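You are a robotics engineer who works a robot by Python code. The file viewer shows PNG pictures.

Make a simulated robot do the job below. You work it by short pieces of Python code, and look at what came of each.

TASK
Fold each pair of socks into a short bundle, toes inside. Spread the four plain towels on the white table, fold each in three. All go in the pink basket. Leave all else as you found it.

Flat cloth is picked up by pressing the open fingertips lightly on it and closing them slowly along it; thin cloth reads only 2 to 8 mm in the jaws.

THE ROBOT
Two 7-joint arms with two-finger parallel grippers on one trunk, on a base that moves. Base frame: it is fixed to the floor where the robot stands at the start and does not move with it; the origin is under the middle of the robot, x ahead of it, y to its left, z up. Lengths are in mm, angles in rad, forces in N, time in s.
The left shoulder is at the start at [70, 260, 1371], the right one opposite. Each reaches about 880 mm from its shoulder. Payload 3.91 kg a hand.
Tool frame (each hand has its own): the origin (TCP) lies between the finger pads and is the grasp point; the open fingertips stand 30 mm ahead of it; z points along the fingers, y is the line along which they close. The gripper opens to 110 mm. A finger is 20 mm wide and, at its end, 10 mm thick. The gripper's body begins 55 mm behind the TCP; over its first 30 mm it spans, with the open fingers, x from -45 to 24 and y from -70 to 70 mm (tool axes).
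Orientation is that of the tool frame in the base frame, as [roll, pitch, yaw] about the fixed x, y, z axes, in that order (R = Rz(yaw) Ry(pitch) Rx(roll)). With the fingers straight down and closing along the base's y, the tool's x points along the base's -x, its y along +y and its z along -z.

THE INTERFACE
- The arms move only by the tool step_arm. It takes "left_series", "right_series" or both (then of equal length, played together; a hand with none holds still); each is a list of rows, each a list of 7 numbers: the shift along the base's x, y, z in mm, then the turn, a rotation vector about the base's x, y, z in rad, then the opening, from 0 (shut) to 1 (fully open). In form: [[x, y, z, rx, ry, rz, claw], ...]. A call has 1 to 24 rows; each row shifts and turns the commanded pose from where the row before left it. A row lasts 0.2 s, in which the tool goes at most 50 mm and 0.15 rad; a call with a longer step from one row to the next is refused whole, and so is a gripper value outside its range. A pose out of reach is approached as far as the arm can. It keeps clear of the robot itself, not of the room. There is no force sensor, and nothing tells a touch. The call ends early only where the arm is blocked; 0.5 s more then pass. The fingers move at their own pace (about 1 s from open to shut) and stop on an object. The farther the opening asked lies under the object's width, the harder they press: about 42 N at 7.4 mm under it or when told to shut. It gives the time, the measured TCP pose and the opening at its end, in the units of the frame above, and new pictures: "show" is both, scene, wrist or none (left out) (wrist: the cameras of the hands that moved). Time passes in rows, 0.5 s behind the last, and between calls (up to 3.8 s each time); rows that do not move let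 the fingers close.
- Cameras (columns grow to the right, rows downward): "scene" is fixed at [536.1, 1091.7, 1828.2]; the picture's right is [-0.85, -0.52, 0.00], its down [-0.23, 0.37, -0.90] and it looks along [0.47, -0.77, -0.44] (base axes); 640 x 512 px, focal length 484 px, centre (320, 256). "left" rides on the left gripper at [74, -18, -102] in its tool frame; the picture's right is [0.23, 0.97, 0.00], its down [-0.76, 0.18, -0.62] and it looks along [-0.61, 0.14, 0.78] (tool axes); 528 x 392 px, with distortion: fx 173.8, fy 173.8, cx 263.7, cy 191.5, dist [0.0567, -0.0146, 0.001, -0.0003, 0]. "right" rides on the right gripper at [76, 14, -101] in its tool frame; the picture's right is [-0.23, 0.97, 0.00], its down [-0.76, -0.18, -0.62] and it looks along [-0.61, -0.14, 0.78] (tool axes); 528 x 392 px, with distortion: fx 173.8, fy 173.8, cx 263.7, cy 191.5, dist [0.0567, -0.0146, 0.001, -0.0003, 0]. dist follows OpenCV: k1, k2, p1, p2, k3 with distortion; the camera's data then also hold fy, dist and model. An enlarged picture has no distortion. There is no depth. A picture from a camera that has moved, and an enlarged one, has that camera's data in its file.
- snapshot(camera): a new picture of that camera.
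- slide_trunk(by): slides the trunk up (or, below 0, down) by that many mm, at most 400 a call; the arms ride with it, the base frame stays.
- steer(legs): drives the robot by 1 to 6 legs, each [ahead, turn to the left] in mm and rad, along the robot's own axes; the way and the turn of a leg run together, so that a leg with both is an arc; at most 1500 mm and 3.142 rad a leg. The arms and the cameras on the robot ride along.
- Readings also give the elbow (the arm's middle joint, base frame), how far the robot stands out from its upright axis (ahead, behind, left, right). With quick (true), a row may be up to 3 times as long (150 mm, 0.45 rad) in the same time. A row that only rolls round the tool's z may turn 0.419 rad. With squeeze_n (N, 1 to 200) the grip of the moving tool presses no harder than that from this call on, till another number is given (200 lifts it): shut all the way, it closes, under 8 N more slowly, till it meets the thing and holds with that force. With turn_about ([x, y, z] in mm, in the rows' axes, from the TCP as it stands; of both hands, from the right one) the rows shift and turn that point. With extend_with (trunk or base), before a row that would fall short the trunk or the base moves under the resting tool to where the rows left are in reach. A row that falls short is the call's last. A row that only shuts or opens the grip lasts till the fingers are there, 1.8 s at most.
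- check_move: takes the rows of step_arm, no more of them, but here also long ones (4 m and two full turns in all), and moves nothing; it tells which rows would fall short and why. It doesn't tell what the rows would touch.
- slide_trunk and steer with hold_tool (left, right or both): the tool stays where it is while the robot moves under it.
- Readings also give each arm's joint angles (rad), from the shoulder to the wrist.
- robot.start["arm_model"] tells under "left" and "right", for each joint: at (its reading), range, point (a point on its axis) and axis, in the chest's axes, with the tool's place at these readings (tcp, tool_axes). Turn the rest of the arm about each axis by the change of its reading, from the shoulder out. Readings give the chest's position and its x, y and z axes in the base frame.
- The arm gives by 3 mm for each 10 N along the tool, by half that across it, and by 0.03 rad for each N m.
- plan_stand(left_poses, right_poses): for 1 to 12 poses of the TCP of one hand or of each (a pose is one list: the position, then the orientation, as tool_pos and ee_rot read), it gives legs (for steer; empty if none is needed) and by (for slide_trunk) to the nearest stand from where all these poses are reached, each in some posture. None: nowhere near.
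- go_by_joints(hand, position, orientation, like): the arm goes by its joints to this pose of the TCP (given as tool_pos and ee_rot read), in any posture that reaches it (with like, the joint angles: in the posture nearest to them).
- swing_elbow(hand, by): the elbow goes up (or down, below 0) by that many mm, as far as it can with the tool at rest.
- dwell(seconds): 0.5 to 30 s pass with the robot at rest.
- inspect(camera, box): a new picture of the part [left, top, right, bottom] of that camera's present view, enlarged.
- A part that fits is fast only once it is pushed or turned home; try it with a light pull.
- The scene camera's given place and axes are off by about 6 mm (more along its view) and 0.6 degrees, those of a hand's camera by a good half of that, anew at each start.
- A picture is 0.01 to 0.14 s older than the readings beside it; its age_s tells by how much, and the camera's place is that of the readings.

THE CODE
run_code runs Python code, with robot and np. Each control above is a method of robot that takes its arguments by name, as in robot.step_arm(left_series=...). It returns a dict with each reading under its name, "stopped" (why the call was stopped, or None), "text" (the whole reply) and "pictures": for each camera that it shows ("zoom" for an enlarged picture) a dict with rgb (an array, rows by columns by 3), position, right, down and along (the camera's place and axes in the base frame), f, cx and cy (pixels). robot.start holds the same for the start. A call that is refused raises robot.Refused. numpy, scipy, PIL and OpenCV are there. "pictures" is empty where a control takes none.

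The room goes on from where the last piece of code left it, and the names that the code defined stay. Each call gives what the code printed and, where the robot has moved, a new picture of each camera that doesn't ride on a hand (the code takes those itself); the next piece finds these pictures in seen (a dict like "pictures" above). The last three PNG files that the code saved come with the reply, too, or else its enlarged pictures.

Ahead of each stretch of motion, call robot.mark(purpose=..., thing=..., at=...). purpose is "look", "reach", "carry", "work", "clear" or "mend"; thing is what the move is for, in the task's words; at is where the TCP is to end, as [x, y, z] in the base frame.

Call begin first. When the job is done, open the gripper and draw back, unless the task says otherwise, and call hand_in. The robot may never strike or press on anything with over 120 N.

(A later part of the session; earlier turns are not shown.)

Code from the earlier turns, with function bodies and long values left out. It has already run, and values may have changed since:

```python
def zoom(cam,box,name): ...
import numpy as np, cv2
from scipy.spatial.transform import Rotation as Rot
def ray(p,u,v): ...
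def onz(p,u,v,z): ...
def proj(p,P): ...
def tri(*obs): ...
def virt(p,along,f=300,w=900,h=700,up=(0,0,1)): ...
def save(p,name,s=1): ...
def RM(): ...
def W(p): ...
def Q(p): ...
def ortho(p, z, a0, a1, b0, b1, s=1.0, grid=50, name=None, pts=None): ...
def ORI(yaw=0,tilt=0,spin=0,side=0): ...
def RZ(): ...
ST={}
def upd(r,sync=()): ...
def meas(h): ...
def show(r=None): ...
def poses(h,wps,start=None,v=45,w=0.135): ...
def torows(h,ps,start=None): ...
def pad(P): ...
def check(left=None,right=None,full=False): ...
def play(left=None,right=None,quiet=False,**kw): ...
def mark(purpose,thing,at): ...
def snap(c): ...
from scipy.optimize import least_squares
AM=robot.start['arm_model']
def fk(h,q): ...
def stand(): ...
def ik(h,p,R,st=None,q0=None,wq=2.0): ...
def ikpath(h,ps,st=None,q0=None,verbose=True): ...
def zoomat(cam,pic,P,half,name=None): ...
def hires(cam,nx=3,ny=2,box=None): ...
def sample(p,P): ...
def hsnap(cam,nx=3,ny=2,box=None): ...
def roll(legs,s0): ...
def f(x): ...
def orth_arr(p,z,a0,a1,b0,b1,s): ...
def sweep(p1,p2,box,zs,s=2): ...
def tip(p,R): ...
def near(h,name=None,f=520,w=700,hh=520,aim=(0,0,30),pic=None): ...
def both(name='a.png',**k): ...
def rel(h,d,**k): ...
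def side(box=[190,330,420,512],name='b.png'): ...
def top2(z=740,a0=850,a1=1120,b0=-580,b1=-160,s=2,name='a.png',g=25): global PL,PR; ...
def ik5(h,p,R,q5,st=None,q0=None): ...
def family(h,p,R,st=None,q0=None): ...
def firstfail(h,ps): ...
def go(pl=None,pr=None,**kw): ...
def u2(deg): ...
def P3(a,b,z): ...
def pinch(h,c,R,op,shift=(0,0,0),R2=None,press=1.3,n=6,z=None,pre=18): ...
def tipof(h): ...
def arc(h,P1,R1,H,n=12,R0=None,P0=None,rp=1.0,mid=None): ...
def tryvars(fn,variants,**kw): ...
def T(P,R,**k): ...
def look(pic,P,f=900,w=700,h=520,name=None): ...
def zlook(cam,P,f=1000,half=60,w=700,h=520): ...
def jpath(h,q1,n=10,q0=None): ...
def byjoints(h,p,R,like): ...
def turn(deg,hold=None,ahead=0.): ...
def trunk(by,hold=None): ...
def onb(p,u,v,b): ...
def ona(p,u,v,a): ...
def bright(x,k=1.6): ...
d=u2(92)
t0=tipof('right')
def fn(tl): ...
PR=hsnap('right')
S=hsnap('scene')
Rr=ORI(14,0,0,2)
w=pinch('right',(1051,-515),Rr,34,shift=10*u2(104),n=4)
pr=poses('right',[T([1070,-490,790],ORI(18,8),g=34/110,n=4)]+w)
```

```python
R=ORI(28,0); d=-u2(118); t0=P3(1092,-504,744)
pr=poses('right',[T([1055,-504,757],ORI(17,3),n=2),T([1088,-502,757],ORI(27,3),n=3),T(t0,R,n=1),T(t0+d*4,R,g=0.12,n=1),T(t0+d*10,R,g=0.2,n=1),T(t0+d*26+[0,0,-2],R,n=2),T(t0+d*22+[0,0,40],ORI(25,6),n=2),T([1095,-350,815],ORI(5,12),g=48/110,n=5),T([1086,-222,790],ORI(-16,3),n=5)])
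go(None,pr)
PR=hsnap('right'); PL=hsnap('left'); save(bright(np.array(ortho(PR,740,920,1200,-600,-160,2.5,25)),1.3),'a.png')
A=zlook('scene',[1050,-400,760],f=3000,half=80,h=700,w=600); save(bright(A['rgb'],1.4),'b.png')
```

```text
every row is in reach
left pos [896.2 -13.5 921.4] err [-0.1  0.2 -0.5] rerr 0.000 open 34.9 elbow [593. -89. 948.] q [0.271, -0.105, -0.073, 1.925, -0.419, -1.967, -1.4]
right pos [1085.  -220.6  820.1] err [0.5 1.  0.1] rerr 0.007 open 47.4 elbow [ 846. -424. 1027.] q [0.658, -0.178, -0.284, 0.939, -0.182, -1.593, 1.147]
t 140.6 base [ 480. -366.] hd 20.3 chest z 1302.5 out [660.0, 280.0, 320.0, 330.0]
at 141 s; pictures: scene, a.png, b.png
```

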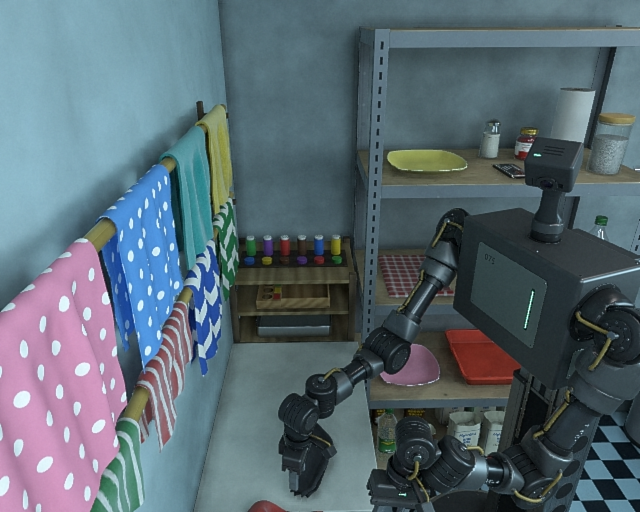

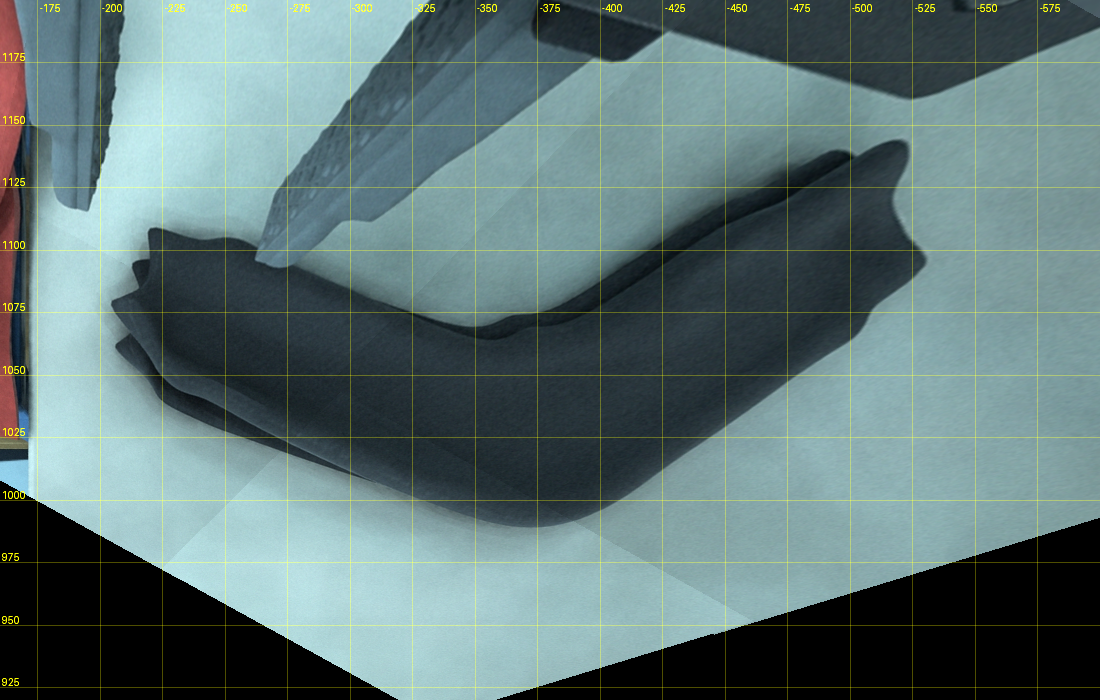

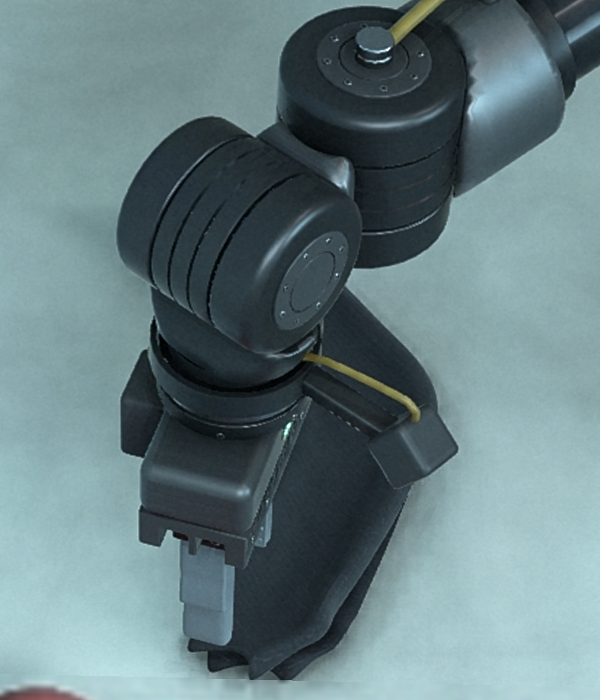

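```python
Rr=ORI(-18,0,0,-3)
mark('reach','toes of the black socks',[1071,-237,762])
pr=poses('right',pinch('right',(1074,-222),Rr,50,shift=-17*u2(72),n=6))
go(None,pr); near('right','a.png',f=600)
print(ST['right_opening'])
```

```text
every row is in reach
left pos [895.6 -13.7 921.9] err [-0.7 -0.   0. ] rerr 0.000 open 34.9 elbow [593. -89. 949.] q [0.269, -0.106, -0.073, 1.927, -0.419, -1.967, -1.4]
right pos [1070.3 -233.7  763.9] err [1.1 3.  2.4] rerr 0.003 open 4.5 elbow [ 851. -425. 1031.] q [0.674, -0.171, -0.291, 0.731, -0.234, -1.463, 1.234]
t 143.1 base [ 480. -366.] hd 20.3 chest z 1302.6 out [660.0, 280.0, 320.0, 320.0]
4.5
at 143 s; pictures: scene, a.png
```

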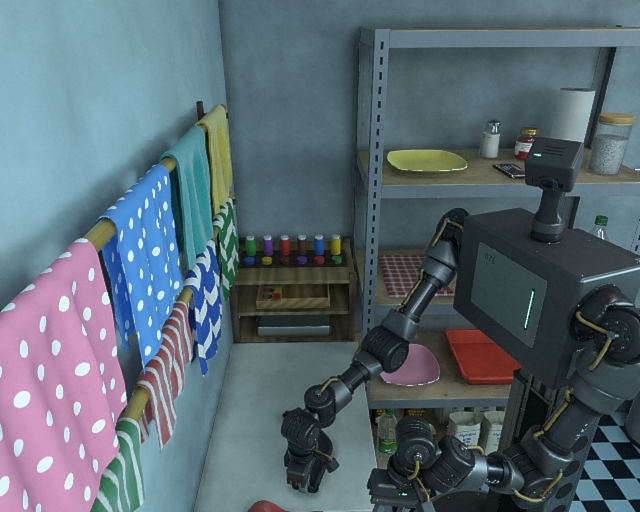

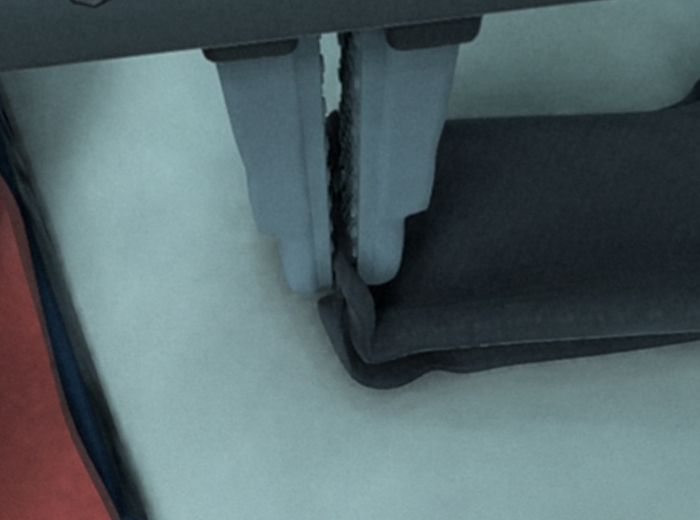

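```python
mark('work','toes of the black socks',[1050,-352,785])
full=poses('right',arc('right',[1050,-352,754],ORI(-3,4,0,14),50,n=12))
check(None,full); go(None,full[:6]); near('right','a.png',f=500)
```

```text
every row is in reach
every row is in reach
left pos [896.1 -13.9 921.8] err [-0.2 -0.2 -0.1] rerr 0.000 open 34.9 elbow [593. -89. 949.] q [0.271, -0.106, -0.073, 1.927, -0.419, -1.969, -1.4]
right pos [1058.4 -297.5  821.8] err [ 0.3  0.3 -0.8] rerr 0.004 open 4.5 elbow [ 788. -467.  974.] q [0.422, -0.148, -0.016, 1.353, -0.436, -1.724, 1.037]
t 145.0 base [ 480. -366.] hd 20.3 chest z 1302.6 out [610.0, 280.0, 320.0, 320.0]
at 145 s; pictures: scene, a.png
```

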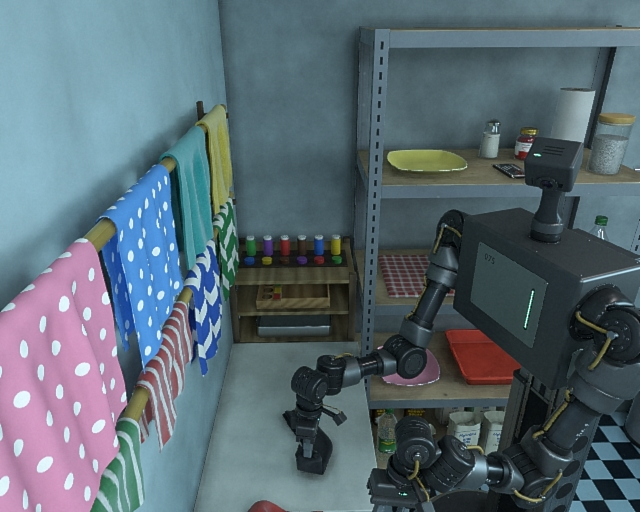

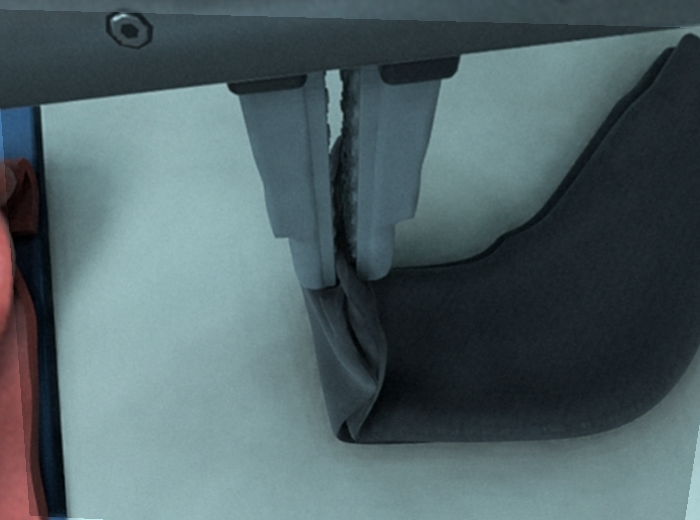

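```python
t0=P3(1050,-352,754); d=-u2(87); R=ORI(-3,4,0,8)
def fn(tl):
    pr=full[6:]+poses('right',[T(t0+d*4,R,g=0.14,n=1),T(t0+d*12,R,g=0.24,n=1),T(t0+d*34+[0,0,-2],ORI(-3,4,0,0),n=3),T(t0+d*34+[0,0,35],ORI(0,8),n=2),T([1110,-500,790],ORI(30,tl),g=42/110,n=6)],start=full[-1])
    return None,pr
tryvars(fn,[(6,),(10,)])
PR=hsnap('right'); save(bright(np.array(ortho(PR,742,920,1200,-600,-160,2.5,25)),1.3),'a.png')
A=zlook('scene',[1050,-400,760],f=4500,half=60,h=700,w=600); save(bright(A['rgb'],1.4),'b.png')
```

```text
variant (6,)
left pos [895.9 -14.3 921.9] err [-0.5 -0.5  0. ] rerr 0.000 open 34.9 elbow [593. -89. 949.] q [0.269, -0.106, -0.073, 1.927, -0.419, -1.967, -1.4]
right pos [1108.1 -501.4  820. ] err [0.9 0.1 0.2] rerr 0.001 open 42.2 elbow [ 814. -524.  972.] q [0.445, -0.03, 0.588, 1.396, -1.073, -1.792, 0.342]
t 149.7 base [ 480. -366.] hd 20.3 chest z 1302.7 out [580.0, 280.0, 320.0, 440.0]
at 150 s; pictures: scene, a.png, b.png
```

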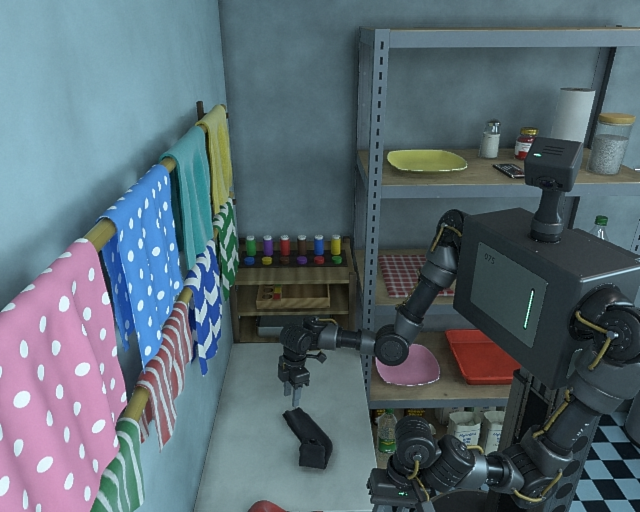

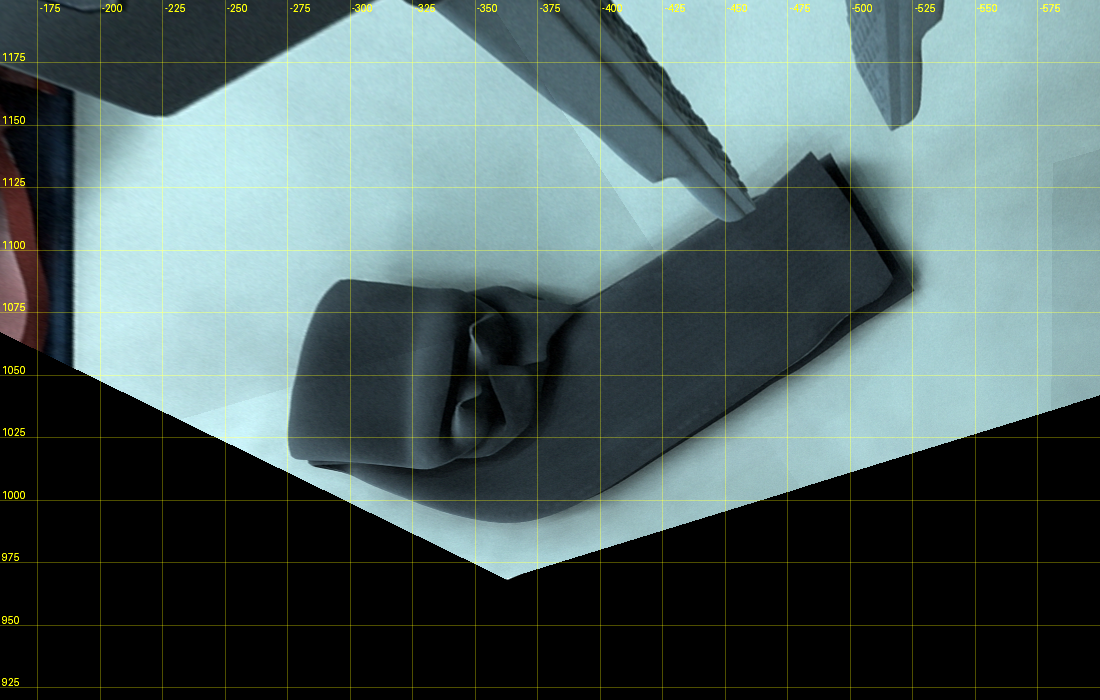

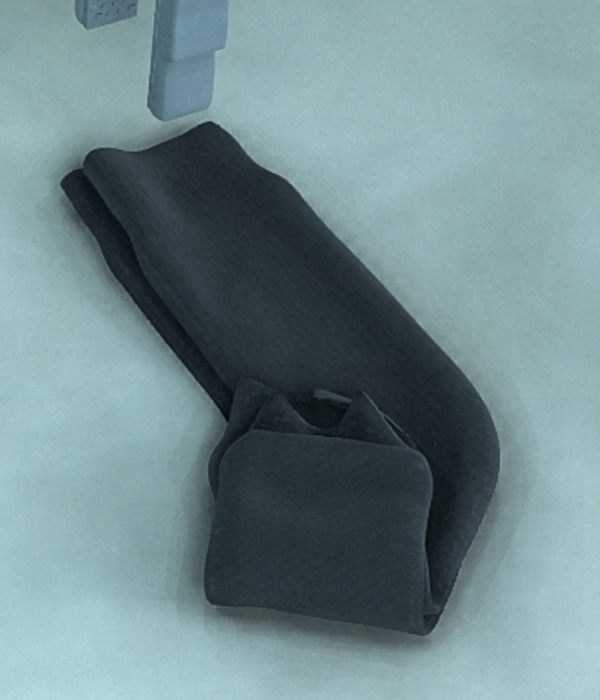

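```python
Rr=ORI(33,0,0,3)
c=P3(1110,-511,0)+14*u2(123)
mark('reach','cuffs of the black socks',[1096,-489,762])
pr=poses('right',pinch('right',c,Rr,42,shift=13*u2(123),n=5))
go(None,pr); near('right','a.png',f=600)
```

```text
every row is in reach
left pos [895.7 -14.3 922. ] err [-0.6 -0.6  0.1] rerr 0.000 open 34.9 elbow [593. -89. 949.] q [0.269, -0.106, -0.073, 1.927, -0.419, -1.967, -1.4]
right pos [1097.8 -489.7  764. ] err [ 1.7 -0.   2.5] rerr 0.007 open 7.0 elbow [ 825. -555.  974.] q [0.438, 0.073, 0.393, 1.154, -0.981, -1.646, 0.379]
t 151.9 base [ 480. -366.] hd 20.3 chest z 1302.7 out [590.0, 280.0, 320.0, 440.0]
at 152 s; pictures: scene, a.png
```

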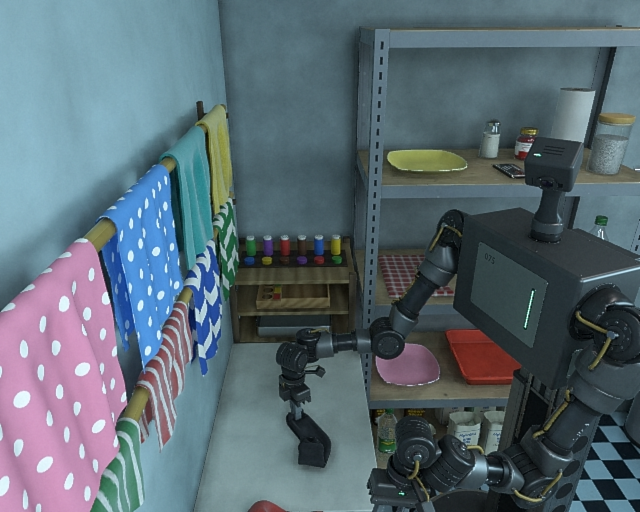

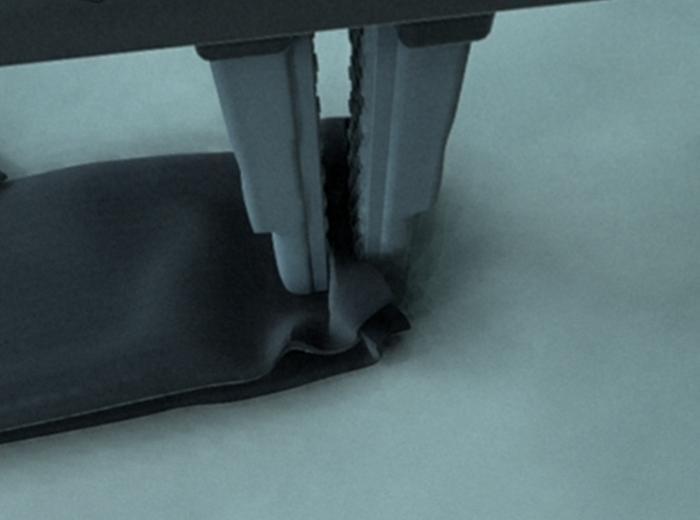

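```python
mark('work','cuffs of the black socks',[1050,-318,792])
full=poses('right',arc('right',[1050,-318,762],ORI(-2,4,0,-8),68,n=14))
check(None,full); go(None,full[:7]); near('right','a.png',f=450)
```

```text
every row is in reach
every row is in reach
left pos [896.  -13.9 921.9] err [-0.4 -0.2  0. ] rerr 0.000 open 34.9 elbow [593. -89. 948.] q [0.271, -0.106, -0.073, 1.927, -0.419, -1.969, -1.4]
right pos [1072.1 -400.8  844.6] err [ 0.4  1.1 -0.1] rerr 0.004 open 4.2 elbow [ 799. -471.  978.] q [0.45, -0.155, 0.34, 1.442, -0.97, -1.97, 0.763]
t 153.8 base [ 480. -366.] hd 20.3 chest z 1302.6 out [590.0, 280.0, 320.0, 340.0]
at 154 s; pictures: scene, a.png
```

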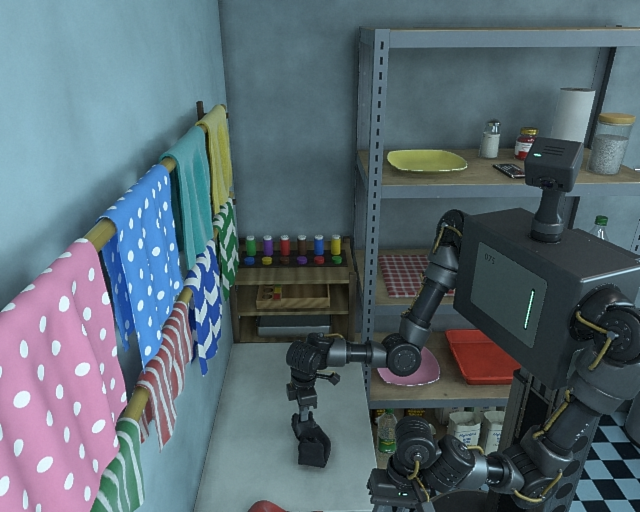

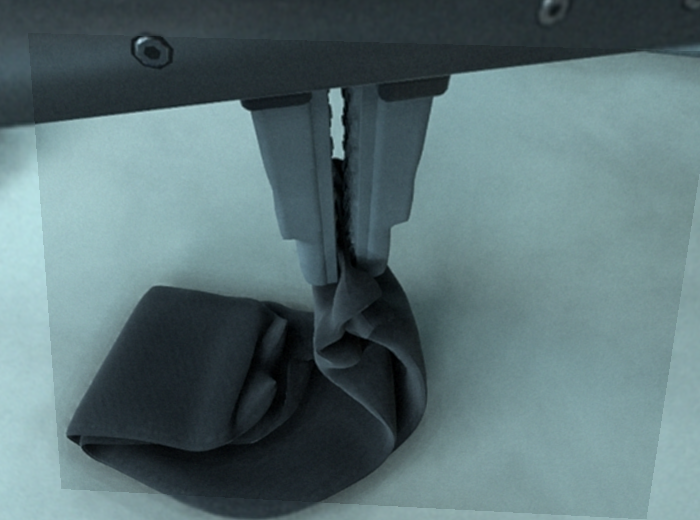

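```python
go(None,full[7:]); near('right','a.png',f=450)
```

```text
every row is in reach
left pos [895.9 -14.1 921.9] err [-0.5 -0.4  0. ] rerr 0.000 open 34.9 elbow [593. -89. 948.] q [0.271, -0.106, -0.073, 1.927, -0.419, -1.969, -1.4]
right pos [1048.7 -313.9  791.5] err [ 0.6 -0.2 -0.1] rerr 0.005 open 4.2 elbow [ 817. -485.  983.] q [0.485, -0.059, -0.201, 1.185, -0.73, -1.74, 1.328]
t 155.8 base [ 480. -366.] hd 20.3 chest z 1302.6 out [600.0, 280.0, 320.0, 320.0]
at 156 s; pictures: scene, a.png
```

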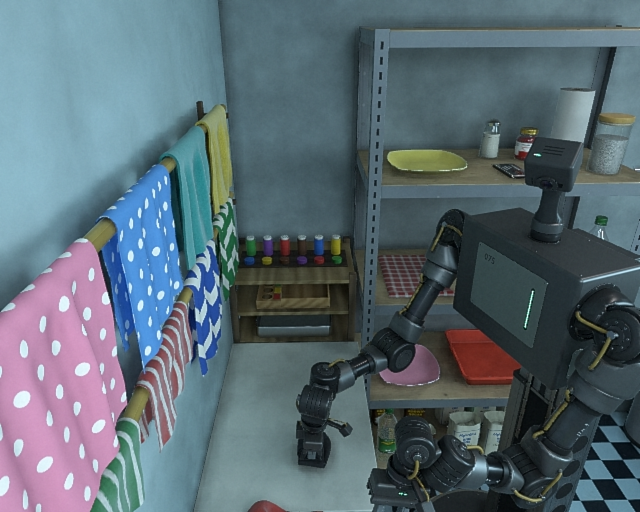

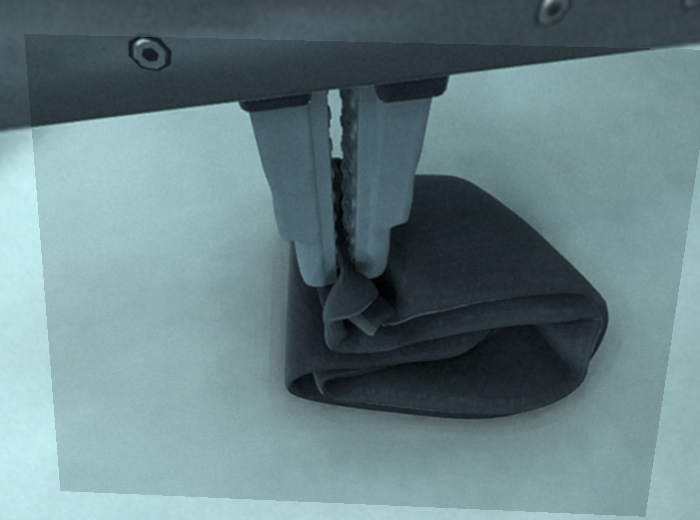

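```python
t0=tipof('right'); d=u2(88); R=ORI(-2,4,0,-4)
def fn(tl):
    return None,poses('right',[T(t0+d*4,R,g=0.14,n=1),T(t0+d*12,R,g=0.26,n=1),T(t0+d*36+[0,0,-2],ORI(-2,4),n=3),T(t0+d*34+[0,0,35],ORI(-2,8),n=2),T([1040,-350,840],ORI(0,tl),g=0.4,n=4)])
mark('clear','cuffs of the black socks',[1030,-350,868])
tryvars(fn,[(16,),(22,),(28,)])
PR=hsnap('right'); save(bright(np.array(ortho(PR,750,920,1200,-500,-200,2.5,25)),1.3),'a.png')
mark('reach','black sock bundle',[1050,-290,762])
r=robot.steer(legs=[[50.,0.],[25.,float(np.radians(-28.3))]]); upd(r,sync=('left','right')); show(r)
trunk(45)
PL=hsnap('left'); save(bright(np.array(ortho(PL,750,920,1200,-500,-200,2.5,25)),1.3),'b.png')
```

```text
variant (16,)
left pos [895.9 -14.2 922. ] err [-0.4 -0.5  0.1] rerr 0.000 open 34.9 elbow [593. -89. 948.] q [0.271, -0.106, -0.073, 1.927, -0.417, -1.969, -1.4]
right pos [1031.7 -349.5  868.8] err [-0.1  0.5 -0. ] rerr 0.006 open 44.2 elbow [ 750. -492.  951.] q [0.288, -0.122, 0.012, 1.73, -0.881, -1.861, 1.197]
t 158.4 base [ 480. -366.] hd 20.3 chest z 1302.4 out [550.0, 280.0, 320.0, 320.0]
left pos [1083.6 -233.9  921.9] err [0. 0. 0.] rerr 0.000 open 34.9 elbow [ 782. -156.  948.] q [0.269, -0.106, -0.073, 1.929, -0.417, -1.97, -1.4]
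right pos [1043.3 -593.3  869.4] err [0. 0. 0.] rerr 0.000 open 44.2 elbow [ 727. -585.  952.] q [0.29, -0.124, 0.01, 1.73, -0.878, -1.864, 1.196]
t 160.9 base [ 554. -346.] hd -8.1 chest z 1302.4 out [550.0, 280.0, 320.0, 320.0]
left pos [1083.1 -234.1  966.8] err [0. 0. 0.] rerr 0.000 open 34.9 elbow [ 780. -156.  993.] q [0.269, -0.106, -0.072, 1.929, -0.421, -1.969, -1.398]
right pos [1043.2 -593.7  913.8] err [0. 0. 0.] rerr 0.000 open 44.2 elbow [ 728. -584.  997.] q [0.291, -0.124, 0.014, 1.726, -0.887, -1.864, 1.201]
t 162.1 base [ 554. -346.] hd -8.1 chest z 1347.6 out [550.0, 280.0, 320.0, 320.0]
at 162 s; pictures: scene, a.png, b.png
```

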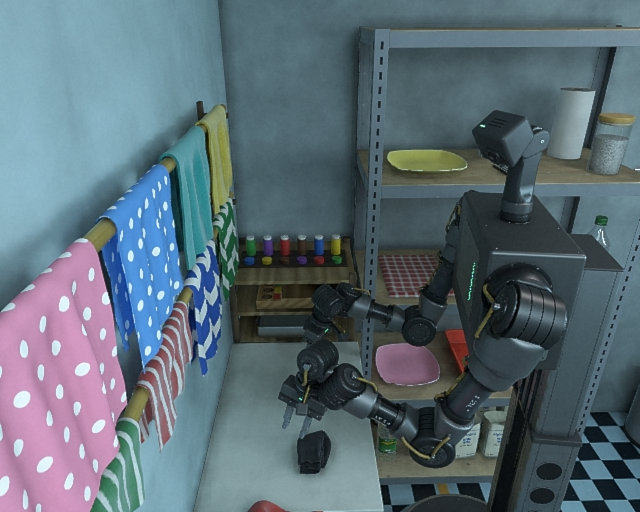

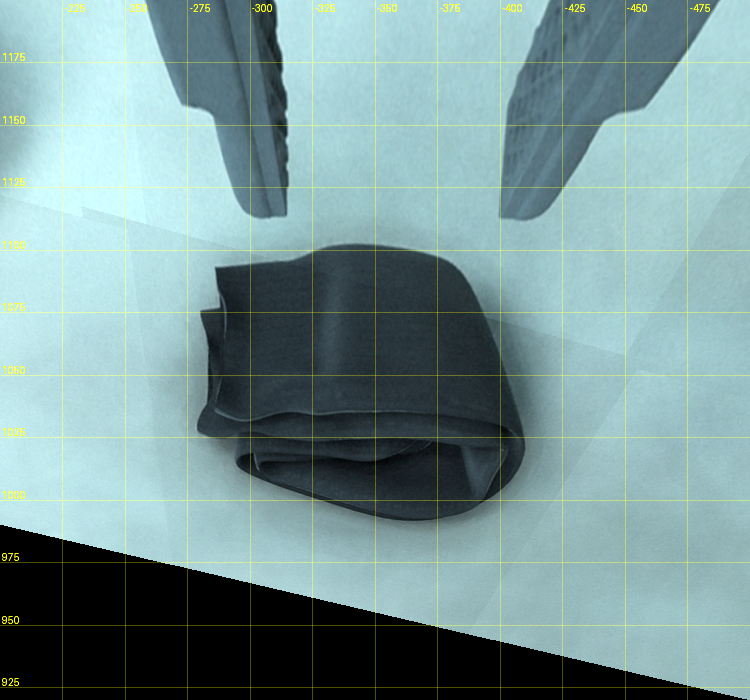

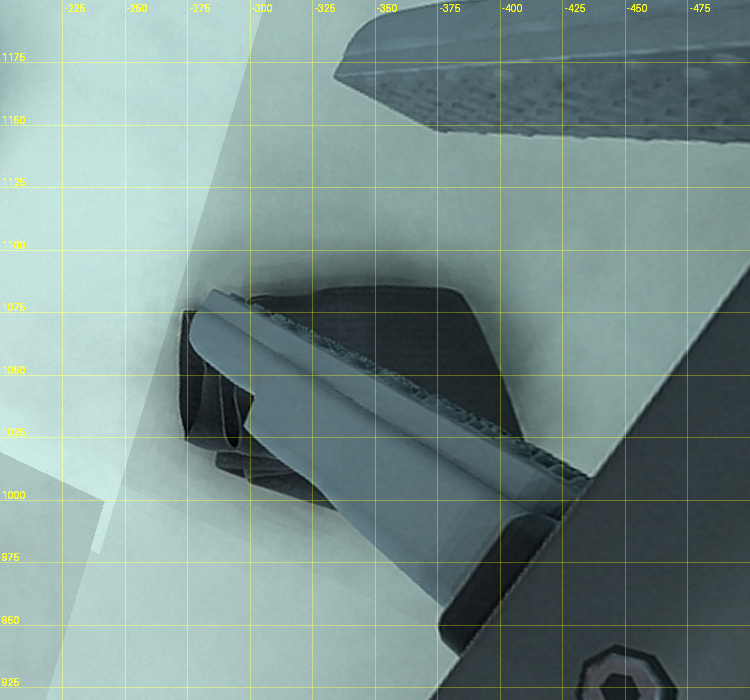

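```python
Rl=ORI(-3,0,0,-7)
def fn(tl):
    w=[T([1075,-260,840],ORI(0,tl,-70),g=68/110,n=7),T([1058,-290,795],ORI(0,tl*.7,-20),n=7)]+pinch('left',(1050,-300),Rl,68,shift=-22*u2(87),R2=ORI(-3,0,0,-8),pre=34,press=1.5)
    return poses('left',w),None
print(len(fn(12)[0]))
tryvars(fn,[(12,),(18,)]); near('left','a.png',f=500);
A=zlook('scene',[1050,-320,745],f=6000,half=45); save(bright(A['rgb'],1.4),'b.png')
```

```text
27
(12,) left hand would fall short: row 16 (row 16: the arm would meet the robot's body; short by 14.0 mm and 0.0 rad; another posture of the arm reaches the last pose; with extend_with the robot looks for a 
variant (18,)
left pos [1050.7 -314.5  768.3] err [1.7 3.3 6.8] rerr 0.004 open 7.4 elbow [ 768. -174.  992.] q [0.241, -0.154, -0.131, 1.285, -0.253, -1.504, 0.508]
right pos [1042.2 -592.5  915.1] err [-1.   1.1  1.3] rerr 0.002 open 44.2 elbow [ 728. -584.  997.] q [0.291, -0.126, 0.014, 1.728, -0.887, -1.864, 1.199]
t 168.8 base [ 554. -346.] hd -8.1 chest z 1347.3 out [550.0, 280.0, 330.0, 320.0]
at 169 s; pictures: scene, a.png, b.png
```

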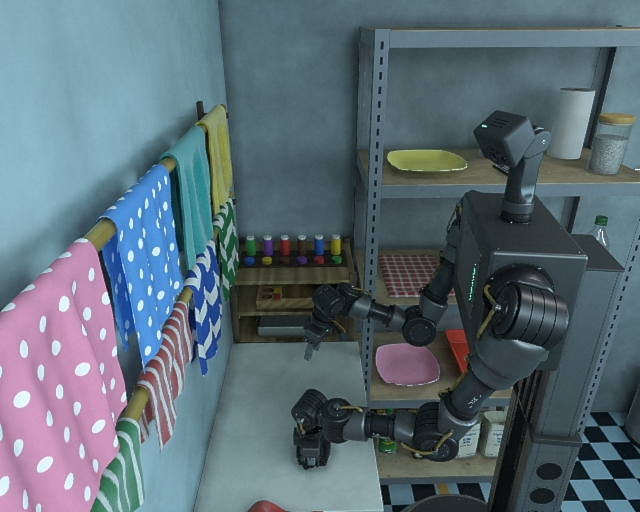

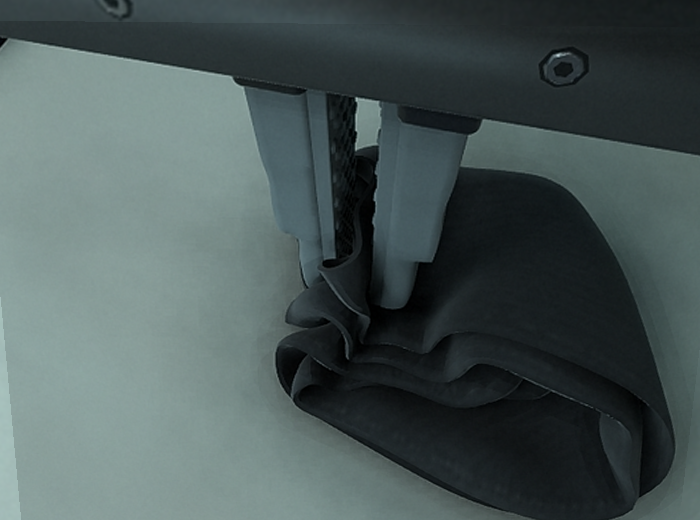

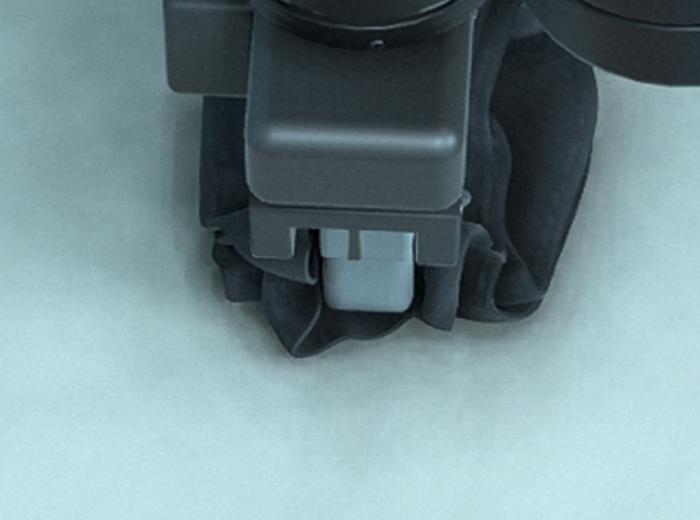

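```python
mark('carry','black sock bundle',[1130,175,790])
pl=poses('left',[T(tipof('left')+[0,2,42],ORI(-3,3,0,0),n=3)])
go(pl)
A=zlook('scene',[1050,-320,755],f=6000,half=45);B=near('left',f=450); save(bright(np.hstack([A['rgb'],B['rgb']]),1.5),'a.png')
```

```text
every row is in reach
left pos [1047.8 -319.4  804.4] err [0.5 0.5 0.6] rerr 0.003 open 7.0 elbow [ 774. -156.  990.] q [0.253, -0.084, -0.361, 1.417, -0.176, -1.635, 0.637]
right pos [1043.2 -593.5  914.4] err [0.  0.2 0.6] rerr 0.000 open 44.2 elbow [ 728. -584.  997.] q [0.291, -0.126, 0.016, 1.728, -0.887, -1.866, 1.199]
t 170.3 base [ 554. -346.] hd -8.1 chest z 1347.2 out [550.0, 280.0, 320.0, 320.0]
at 171 s; pictures: scene, a.png
```

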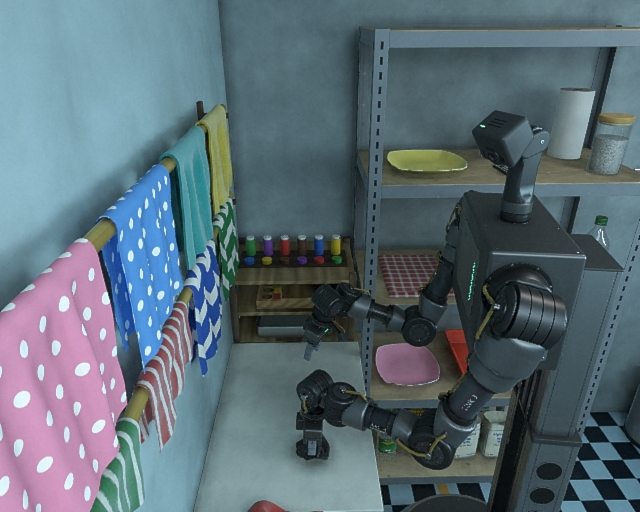

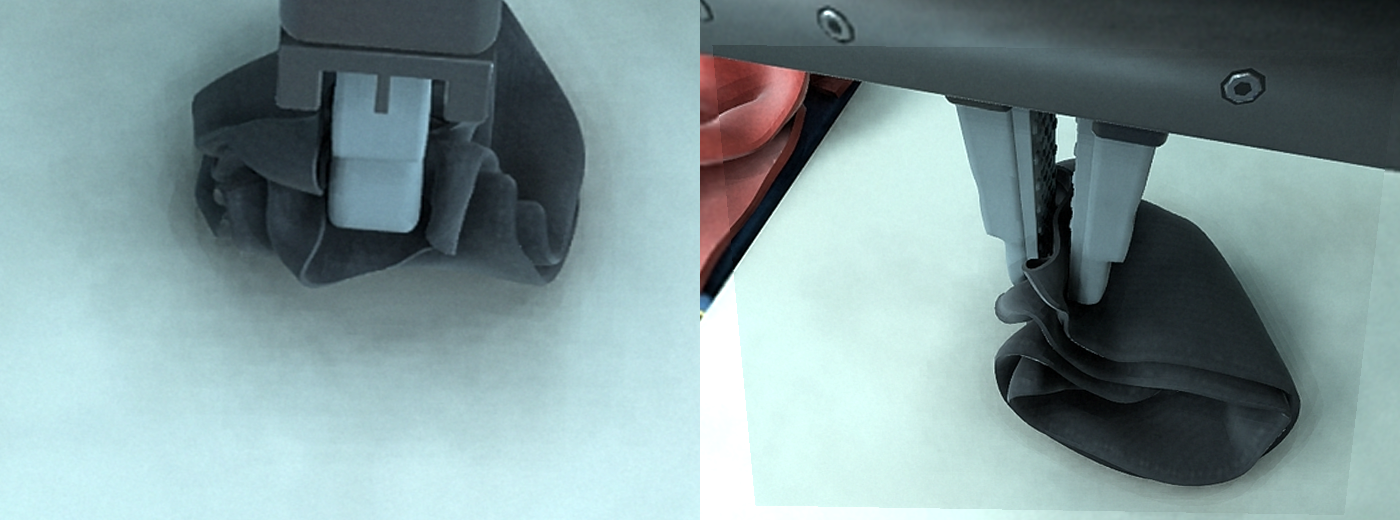

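```python
def fn(tl,t2):
    pl=poses('left',[T([1060,-295,835],ORI(0,14,-45),n=6),T([1085,-240,885],ORI(0,20,-88),n=6),T([1090,-100,935],ORI(0,t2,-90),n=4),T([1075,170,935],ORI(0,tl,-90),n=7)])
    return pl,None
tryvars(fn,[(20,24),(26,28)])
near('left','a.png',f=330,pic=hsnap('left'));
```

```text
variant (20, 24)
left pos [1064.4  171.   964.2] err [-0.4  1.   1. ] rerr 0.003 open 7.0 elbow [ 842.  -63. 1017.] q [0.45, 0.082, 1.061, 1.798, -0.25, -1.887, -2.267]
right pos [1043.1 -594.   914.1] err [-0.1 -0.3  0.3] rerr 0.000 open 44.2 elbow [ 728. -584.  997.] q [0.291, -0.126, 0.014, 1.728, -0.887, -1.864, 1.201]
t 178.2 base [ 554. -346.] hd -8.1 chest z 1347.6 out [550.0, 280.0, 670.0, 320.0]
at 179 s; pictures: scene, a.png
```

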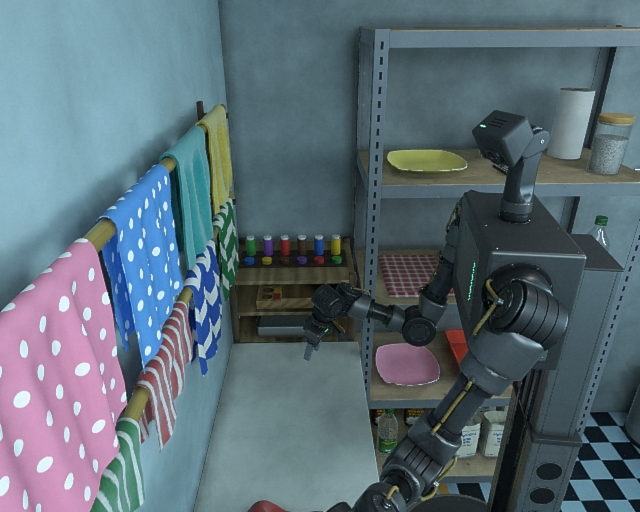

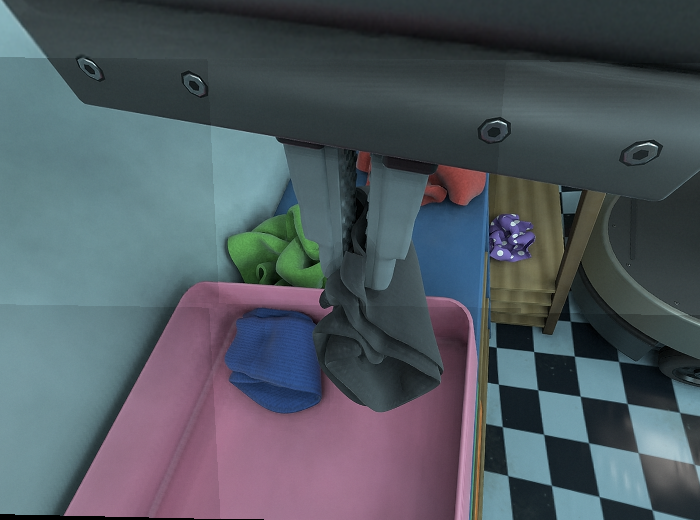

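```python
def fn(tl):
    R=ORI(0,tl,-90)
    pl=poses('left',[T([1080,175,815],ORI(0,tl+2,-90),n=4),T([1102,175,786],R,n=2),T([1130,175,764],R,n=3),T([1134,175,764],R,g=0.2,n=1),T([1142,175,766],R,g=0.32,n=2),T([1146,175,766],R,n=1),T([1135,178,830],R,n=3),T([1100,150,885],ORI(0,14,-90),n=3)])
    return pl,None
tryvars(fn,[(6,),(9,),(12,)])
PL=hsnap('left'); save(bright(np.array(ortho(PL,748,1020,1340,100,440,2.5,25)),1.3),'a.png'); save(bright(look(PL,[1110,185,745],f=900)['rgb'],1.5),'b.png')
```

```text
variant (6,)
left pos [1092.5  150.8  914.3] err [-0.2  0.8  0.2] rerr 0.004 open 34.9 elbow [ 827.  -47. 1011.] q [0.391, 0.126, 0.899, 1.607, -0.295, -1.782, -2.054]
right pos [1043.2 -593.8  914.3] err [-0.1 -0.1  0.5] rerr 0.000 open 44.2 elbow [ 728. -584.  997.] q [0.291, -0.126, 0.014, 1.728, -0.887, -1.864, 1.201]
t 183.3 base [ 554. -346.] hd -8.1 chest z 1347.6 out [550.0, 280.0, 660.0, 320.0]
at 183 s; pictures: scene, a.png, b.png
```

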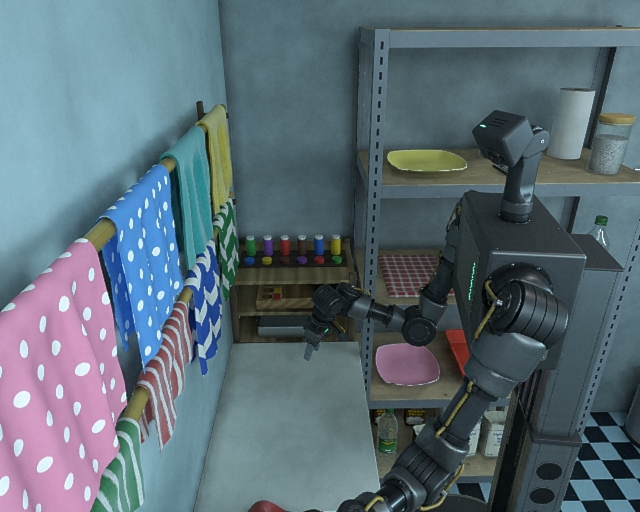

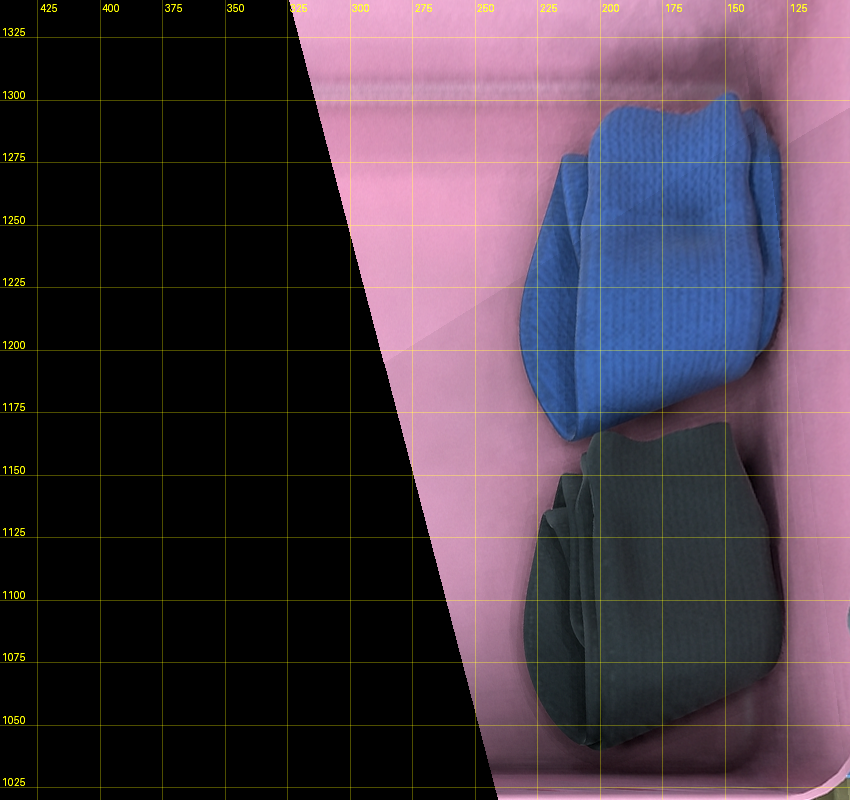

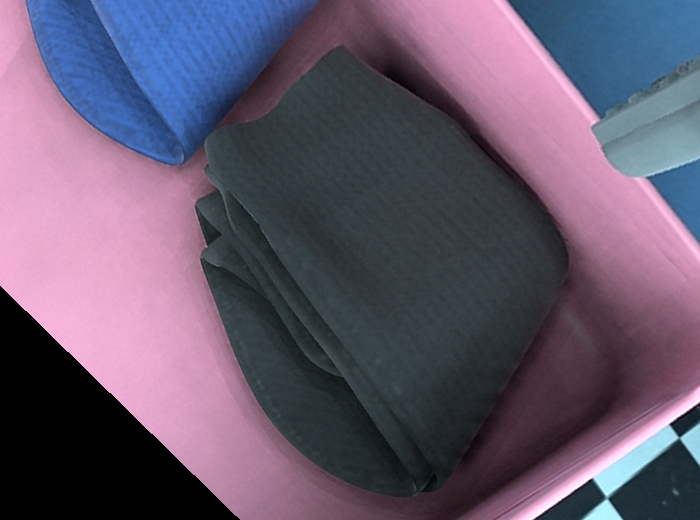

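```python
open('lib6.py','w').write('# see session')
mark('reach','teal towel',[1250,-207,1410])
turn(8.1)
trunk(78)
def HL(tl,yaw=0): return ORI(yaw,tl,-90)
def HR(tl,yaw=0): return ORI(yaw,tl,90)
pl=poses('left',[T([1100,0,1080],HL(55),n=7,g=0.3),T([1150,-207,1260],HL(100),n=8),T([1175,-207,1365],HL(128),n=5)])
pr=poses('right',[T([1110,-470,1060],ORI(0,50,20),n=7,g=0.3),T([1150,-405,1260],HR(100),n=10),T([1175,-405,1365],HR(128),n=5)])
check(pl,pr); ikpath('left',pl[::3]+pl[-1:]); ikpath('right',pr[::3]+pr[-1:]);
```

```text
left pos [1017.5  223.7  913.9] err [0. 0. 0.] rerr 0.000 open 34.9 elbow [ 782.  -10. 1011.] q [0.393, 0.129, 0.897, 1.604, -0.295, -1.784, -2.053]
right pos [1073.8 -519.9  914.7] err [0. 0. 0.] rerr 0.000 open 44.2 elbow [ 761. -557.  997.] q [0.291, -0.126, 0.012, 1.726, -0.885, -1.864, 1.201]
t 184.7 base [ 551. -344.] hd -0.0 chest z 1347.6 out [550.0, 280.0, 660.0, 320.0]
left pos [1018.   223.   991.6] err [0. 0. 0.] rerr 0.000 open 34.9 elbow [ 783.  -11. 1089.] q [0.394, 0.129, 0.901, 1.604, -0.298, -1.782, -2.049]
right pos [1074.4 -520.9  992.1] err [0. 0. 0.] rerr 0.000 open 44.2 elbow [ 761. -557. 1075.] q [0.291, -0.124, 0.01, 1.726, -0.881, -1.864, 1.199]
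t 186.3 base [ 551. -344.] hd -0.0 chest z 1425.2 out [550.0, 280.0, 660.0, 320.0]
left hand would fall short: row 5, 6, 7, 8, 9, 10, 11, 12, 13, 14, 15, 16, 17, 18, 19, 20 (row 5: the arm would meet the robot's body; short by 12.0 mm and 0.035 rad; another posture of the arm reaches the last pose; with extend_with the robot looks for a place from which the rows are in reach)
right hand would fall short: row 17, 18, 19, 20, 21, 22 (row 17: joint 6 at its end (1 is at the shoulder); short by 16.0 mm and 0.122 rad; another posture of the arm reaches the last pose; with extend_with the robot looks for a place from which the rows are in reach)
0 [1026.  191. 1007.] e 0.0 [ 0.4   0.02  0.94  1.73 -0.3  -1.77 -2.1 ] elb [ 789.  -50. 1085.]
1 [1051.   96. 1052.] e 0.0 [ 0.5  -0.32  1.09  2.02 -0.29 -1.65 -2.34] elb [ 812. -176. 1109.]
2 [1075.    0. 1097.] e 17.8 [ 0.33 -0.37  0.47  2.19  0.82 -1.5  -2.97] elb [ 764. -207. 1095.]
3 [1092.  -78. 1156.] e 0.2 [-0.01 -0.    0.04  2.25 -0.06 -0.99 -1.54] elb [ 651.  -83. 1047.]
4 [1109. -155. 1215.] e 0.0 [-0.   -0.27 -0.08  2.22  0.11 -0.66 -1.9 ] elb [ 654. -186. 1061.]
5 [1127. -207. 1273.] e 0.0 [ 0.05 -0.34 -0.17  2.1   0.09 -0.32 -1.97] elb [ 671. -213. 1072.]
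6 [1145. -207. 1328.] e 0.0 [ 0.17 -0.28 -0.15  1.99  0.04 -0.04 -1.89] elb [ 714. -193. 1074.]
7 [1151. -207. 1347.] e 0.0 [ 0.22 -0.27 -0.15  1.94  0.02  0.06 -1.87] elb [ 731. -187. 1077.]
0 [1076. -514. 1005.] e 0.0 [ 0.28 -0.09 -0.06  1.78 -0.93 -1.83  1.21] elb [ 758. -567. 1072.]
1 [1082. -492. 1042.] e 0.0 [ 0.31  0.07 -0.3   1.92 -1.07 -1.7   1.31] elb [ 767. -620. 1075.]
2 [1087. -470. 1079.] e 0.1 [ 0.57  0.35 -0.79  2.02 -1.17 -1.55  1.67] elb [ 837. -713. 1132.]
3 [1097. -450. 1132.] e 0.0 [ 0.69  0.27 -0.95  2.02 -1.29 -1.84  1.56] elb [ 874. -682. 1151.]
4 [1107. -431. 1185.] e 0.2 [ 1.06  0.31 -1.48  2.02 -0.93 -1.98  1.33] elb [ 947. -690. 1247.]
5 [1117. -412. 1237.] e 6.3 [ 1.67  0.09 -2.37  2.03 -0.06 -1.98  0.96] elb [1002. -615. 1442.]
6 [1133. -405. 1291.] e 24.0 [ 1.85 -0.03 -2.54  1.99 -0.06 -1.98  1.02] elb [ 993. -575. 1505.]
7 [1151. -405. 1347.] e 47.4 [ 1.93 -0.05 -2.54  1.88 -0.24 -1.98  1.17] elb [ 984. -568. 1535.]
8 [1151. -405. 1347.] e 47.4 [ 1.93 -0.05 -2.54  1.88 -0.24 -1.98  1.17] elb [ 984. -568. 1535.]
at 186 s; pictures: scene
```

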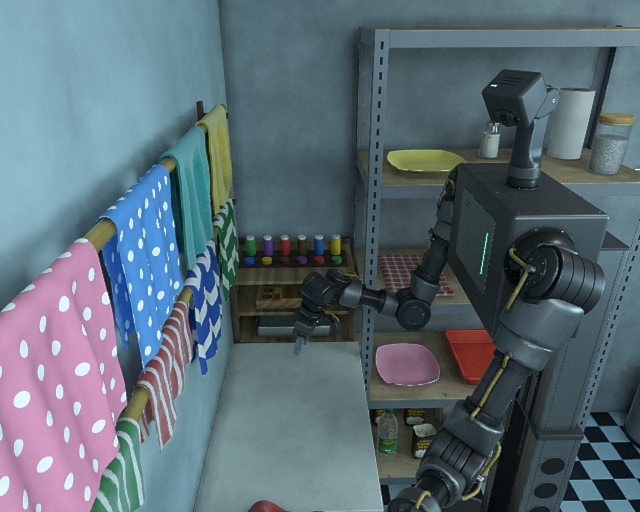

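```python
def ikp(h,p,R,q0,st=None,w=(0.3,3,1,0.3,2,0.3,0.1)):
    a,b,hd,z=st or stand(); C=Rot.from_euler('z',hd,degrees=True)
    pc=C.inv().apply(np.array(p,float)-[a,b,z]); Rc=(C.inv()*R).as_matrix()
    rg=np.array(AM[h]['range']); q0=np.array(q0,float); qi=np.clip(q0,rg[:,0]+.031,rg[:,1]-.031)
    def f(q):
        P,M,_=fk(h,q); return np.r_[P-pc,200*Rot.from_matrix(M@Rc.T).as_rotvec(),np.array(w)*(q-q0)]
    s=least_squares(f,qi,bounds=(rg[:,0]+.03,rg[:,1]-.03)); e=f(s.x); pts=fk(h,s.x)[2]
    return s.x,np.linalg.norm(e[:6]),C.apply(pts[3])+[a,b,z]
QQ={}
for h,b,R in(('left',-207,HL(128)),('right',-405,HR(128))):
    q0=[.3,.1,-.5,1.9,0.3,0,-1.5]
    q,e,el=ikp(h,tip([1175,b,1365],R),R,q0); QQ[h]=q; print(h,q.round(2),round(e,1),el.round())
    q2,e,el=ikp(h,tip([1275,b,1430],R),R,q); print(h,q2.round(2),round(e,1),el.round())
    jpath(h,q,6)
```

```text
left [ 0.3  -0.01 -0.48  1.93  0.45  0.04 -1.75] 0.0 [ 762. -101. 1072.]
left [ 0.62 -0.02 -0.46  1.65  0.46 -0.02 -1.62] 0.0 [ 864. -103. 1133.]
0.0 tcp [1019.  223.  993.] cam [ 967.  293. 1086.] elb [ 784.  -10. 1089.] wr [ 973.  217. 1177.]
0.2 tcp [1106.  195. 1033.] cam [1030.  249. 1121.] elb [ 784.  -24. 1087.] wr [1012.  157. 1194.]
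0.3 tcp [1180.  140. 1089.] cam [1081.  187. 1156.] elb [ 783.  -39. 1084.] wr [1039.   89. 1207.]
0.5 tcp [1226.   60. 1155.] cam [1114.  111. 1190.] elb [ 780.  -54. 1081.] wr [1052.   14. 1216.]
0.7 tcp [1238.  -33. 1225.] cam [1126.   28. 1222.] elb [ 776.  -70. 1078.] wr [1050.  -63. 1223.]
0.8 tcp [1212. -127. 1291.] cam [1115.  -55. 1249.] elb [ 770.  -86. 1075.] wr [1033. -138. 1227.]
1.0 tcp [1151. -207. 1347.] cam [1083. -131. 1270.] elb [ 762. -101. 1072.] wr [1002. -207. 1230.]
right [ 0.34 -0.13 -0.61  1.82  0.54  0.11 -1.84] 0.0 [ 772. -536. 1082.]
right [ 0.66 -0.14 -0.56  1.53  0.56  0.04 -1.69] 0.0 [ 871. -533. 1147.]
0.0 tcp [1074. -521.  992.] cam [ 985. -472. 1068.] elb [ 760. -557. 1074.] wr [1026. -502. 1175.]
0.2 tcp [1121. -452. 1024.] cam [1005. -456. 1077.] elb [ 763. -553. 1076.] wr [1031. -482. 1189.]
0.3 tcp [1162. -399. 1079.] cam [1043. -443. 1086.] elb [ 765. -549. 1078.] wr [1032. -464. 1201.]
0.5 tcp [1191. -369. 1149.] cam [1090. -436. 1111.] elb [ 767. -546. 1079.] wr [1030. -447. 1212.]
0.7 tcp [1201. -363. 1223.] cam [1124. -441. 1159.] elb [ 769. -542. 1080.] wr [1024. -431. 1220.]
0.8 tcp [1188. -378. 1292.] cam [1124. -460. 1220.] elb [ 770. -539. 1081.] wr [1014. -417. 1226.]
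1.0 tcp [1151. -405. 1347.] cam [1080. -481. 1273.] elb [ 772. -536. 1082.] wr [1002. -405. 1230.]
at 186 s; pictures: none, as the robot has not moved
```

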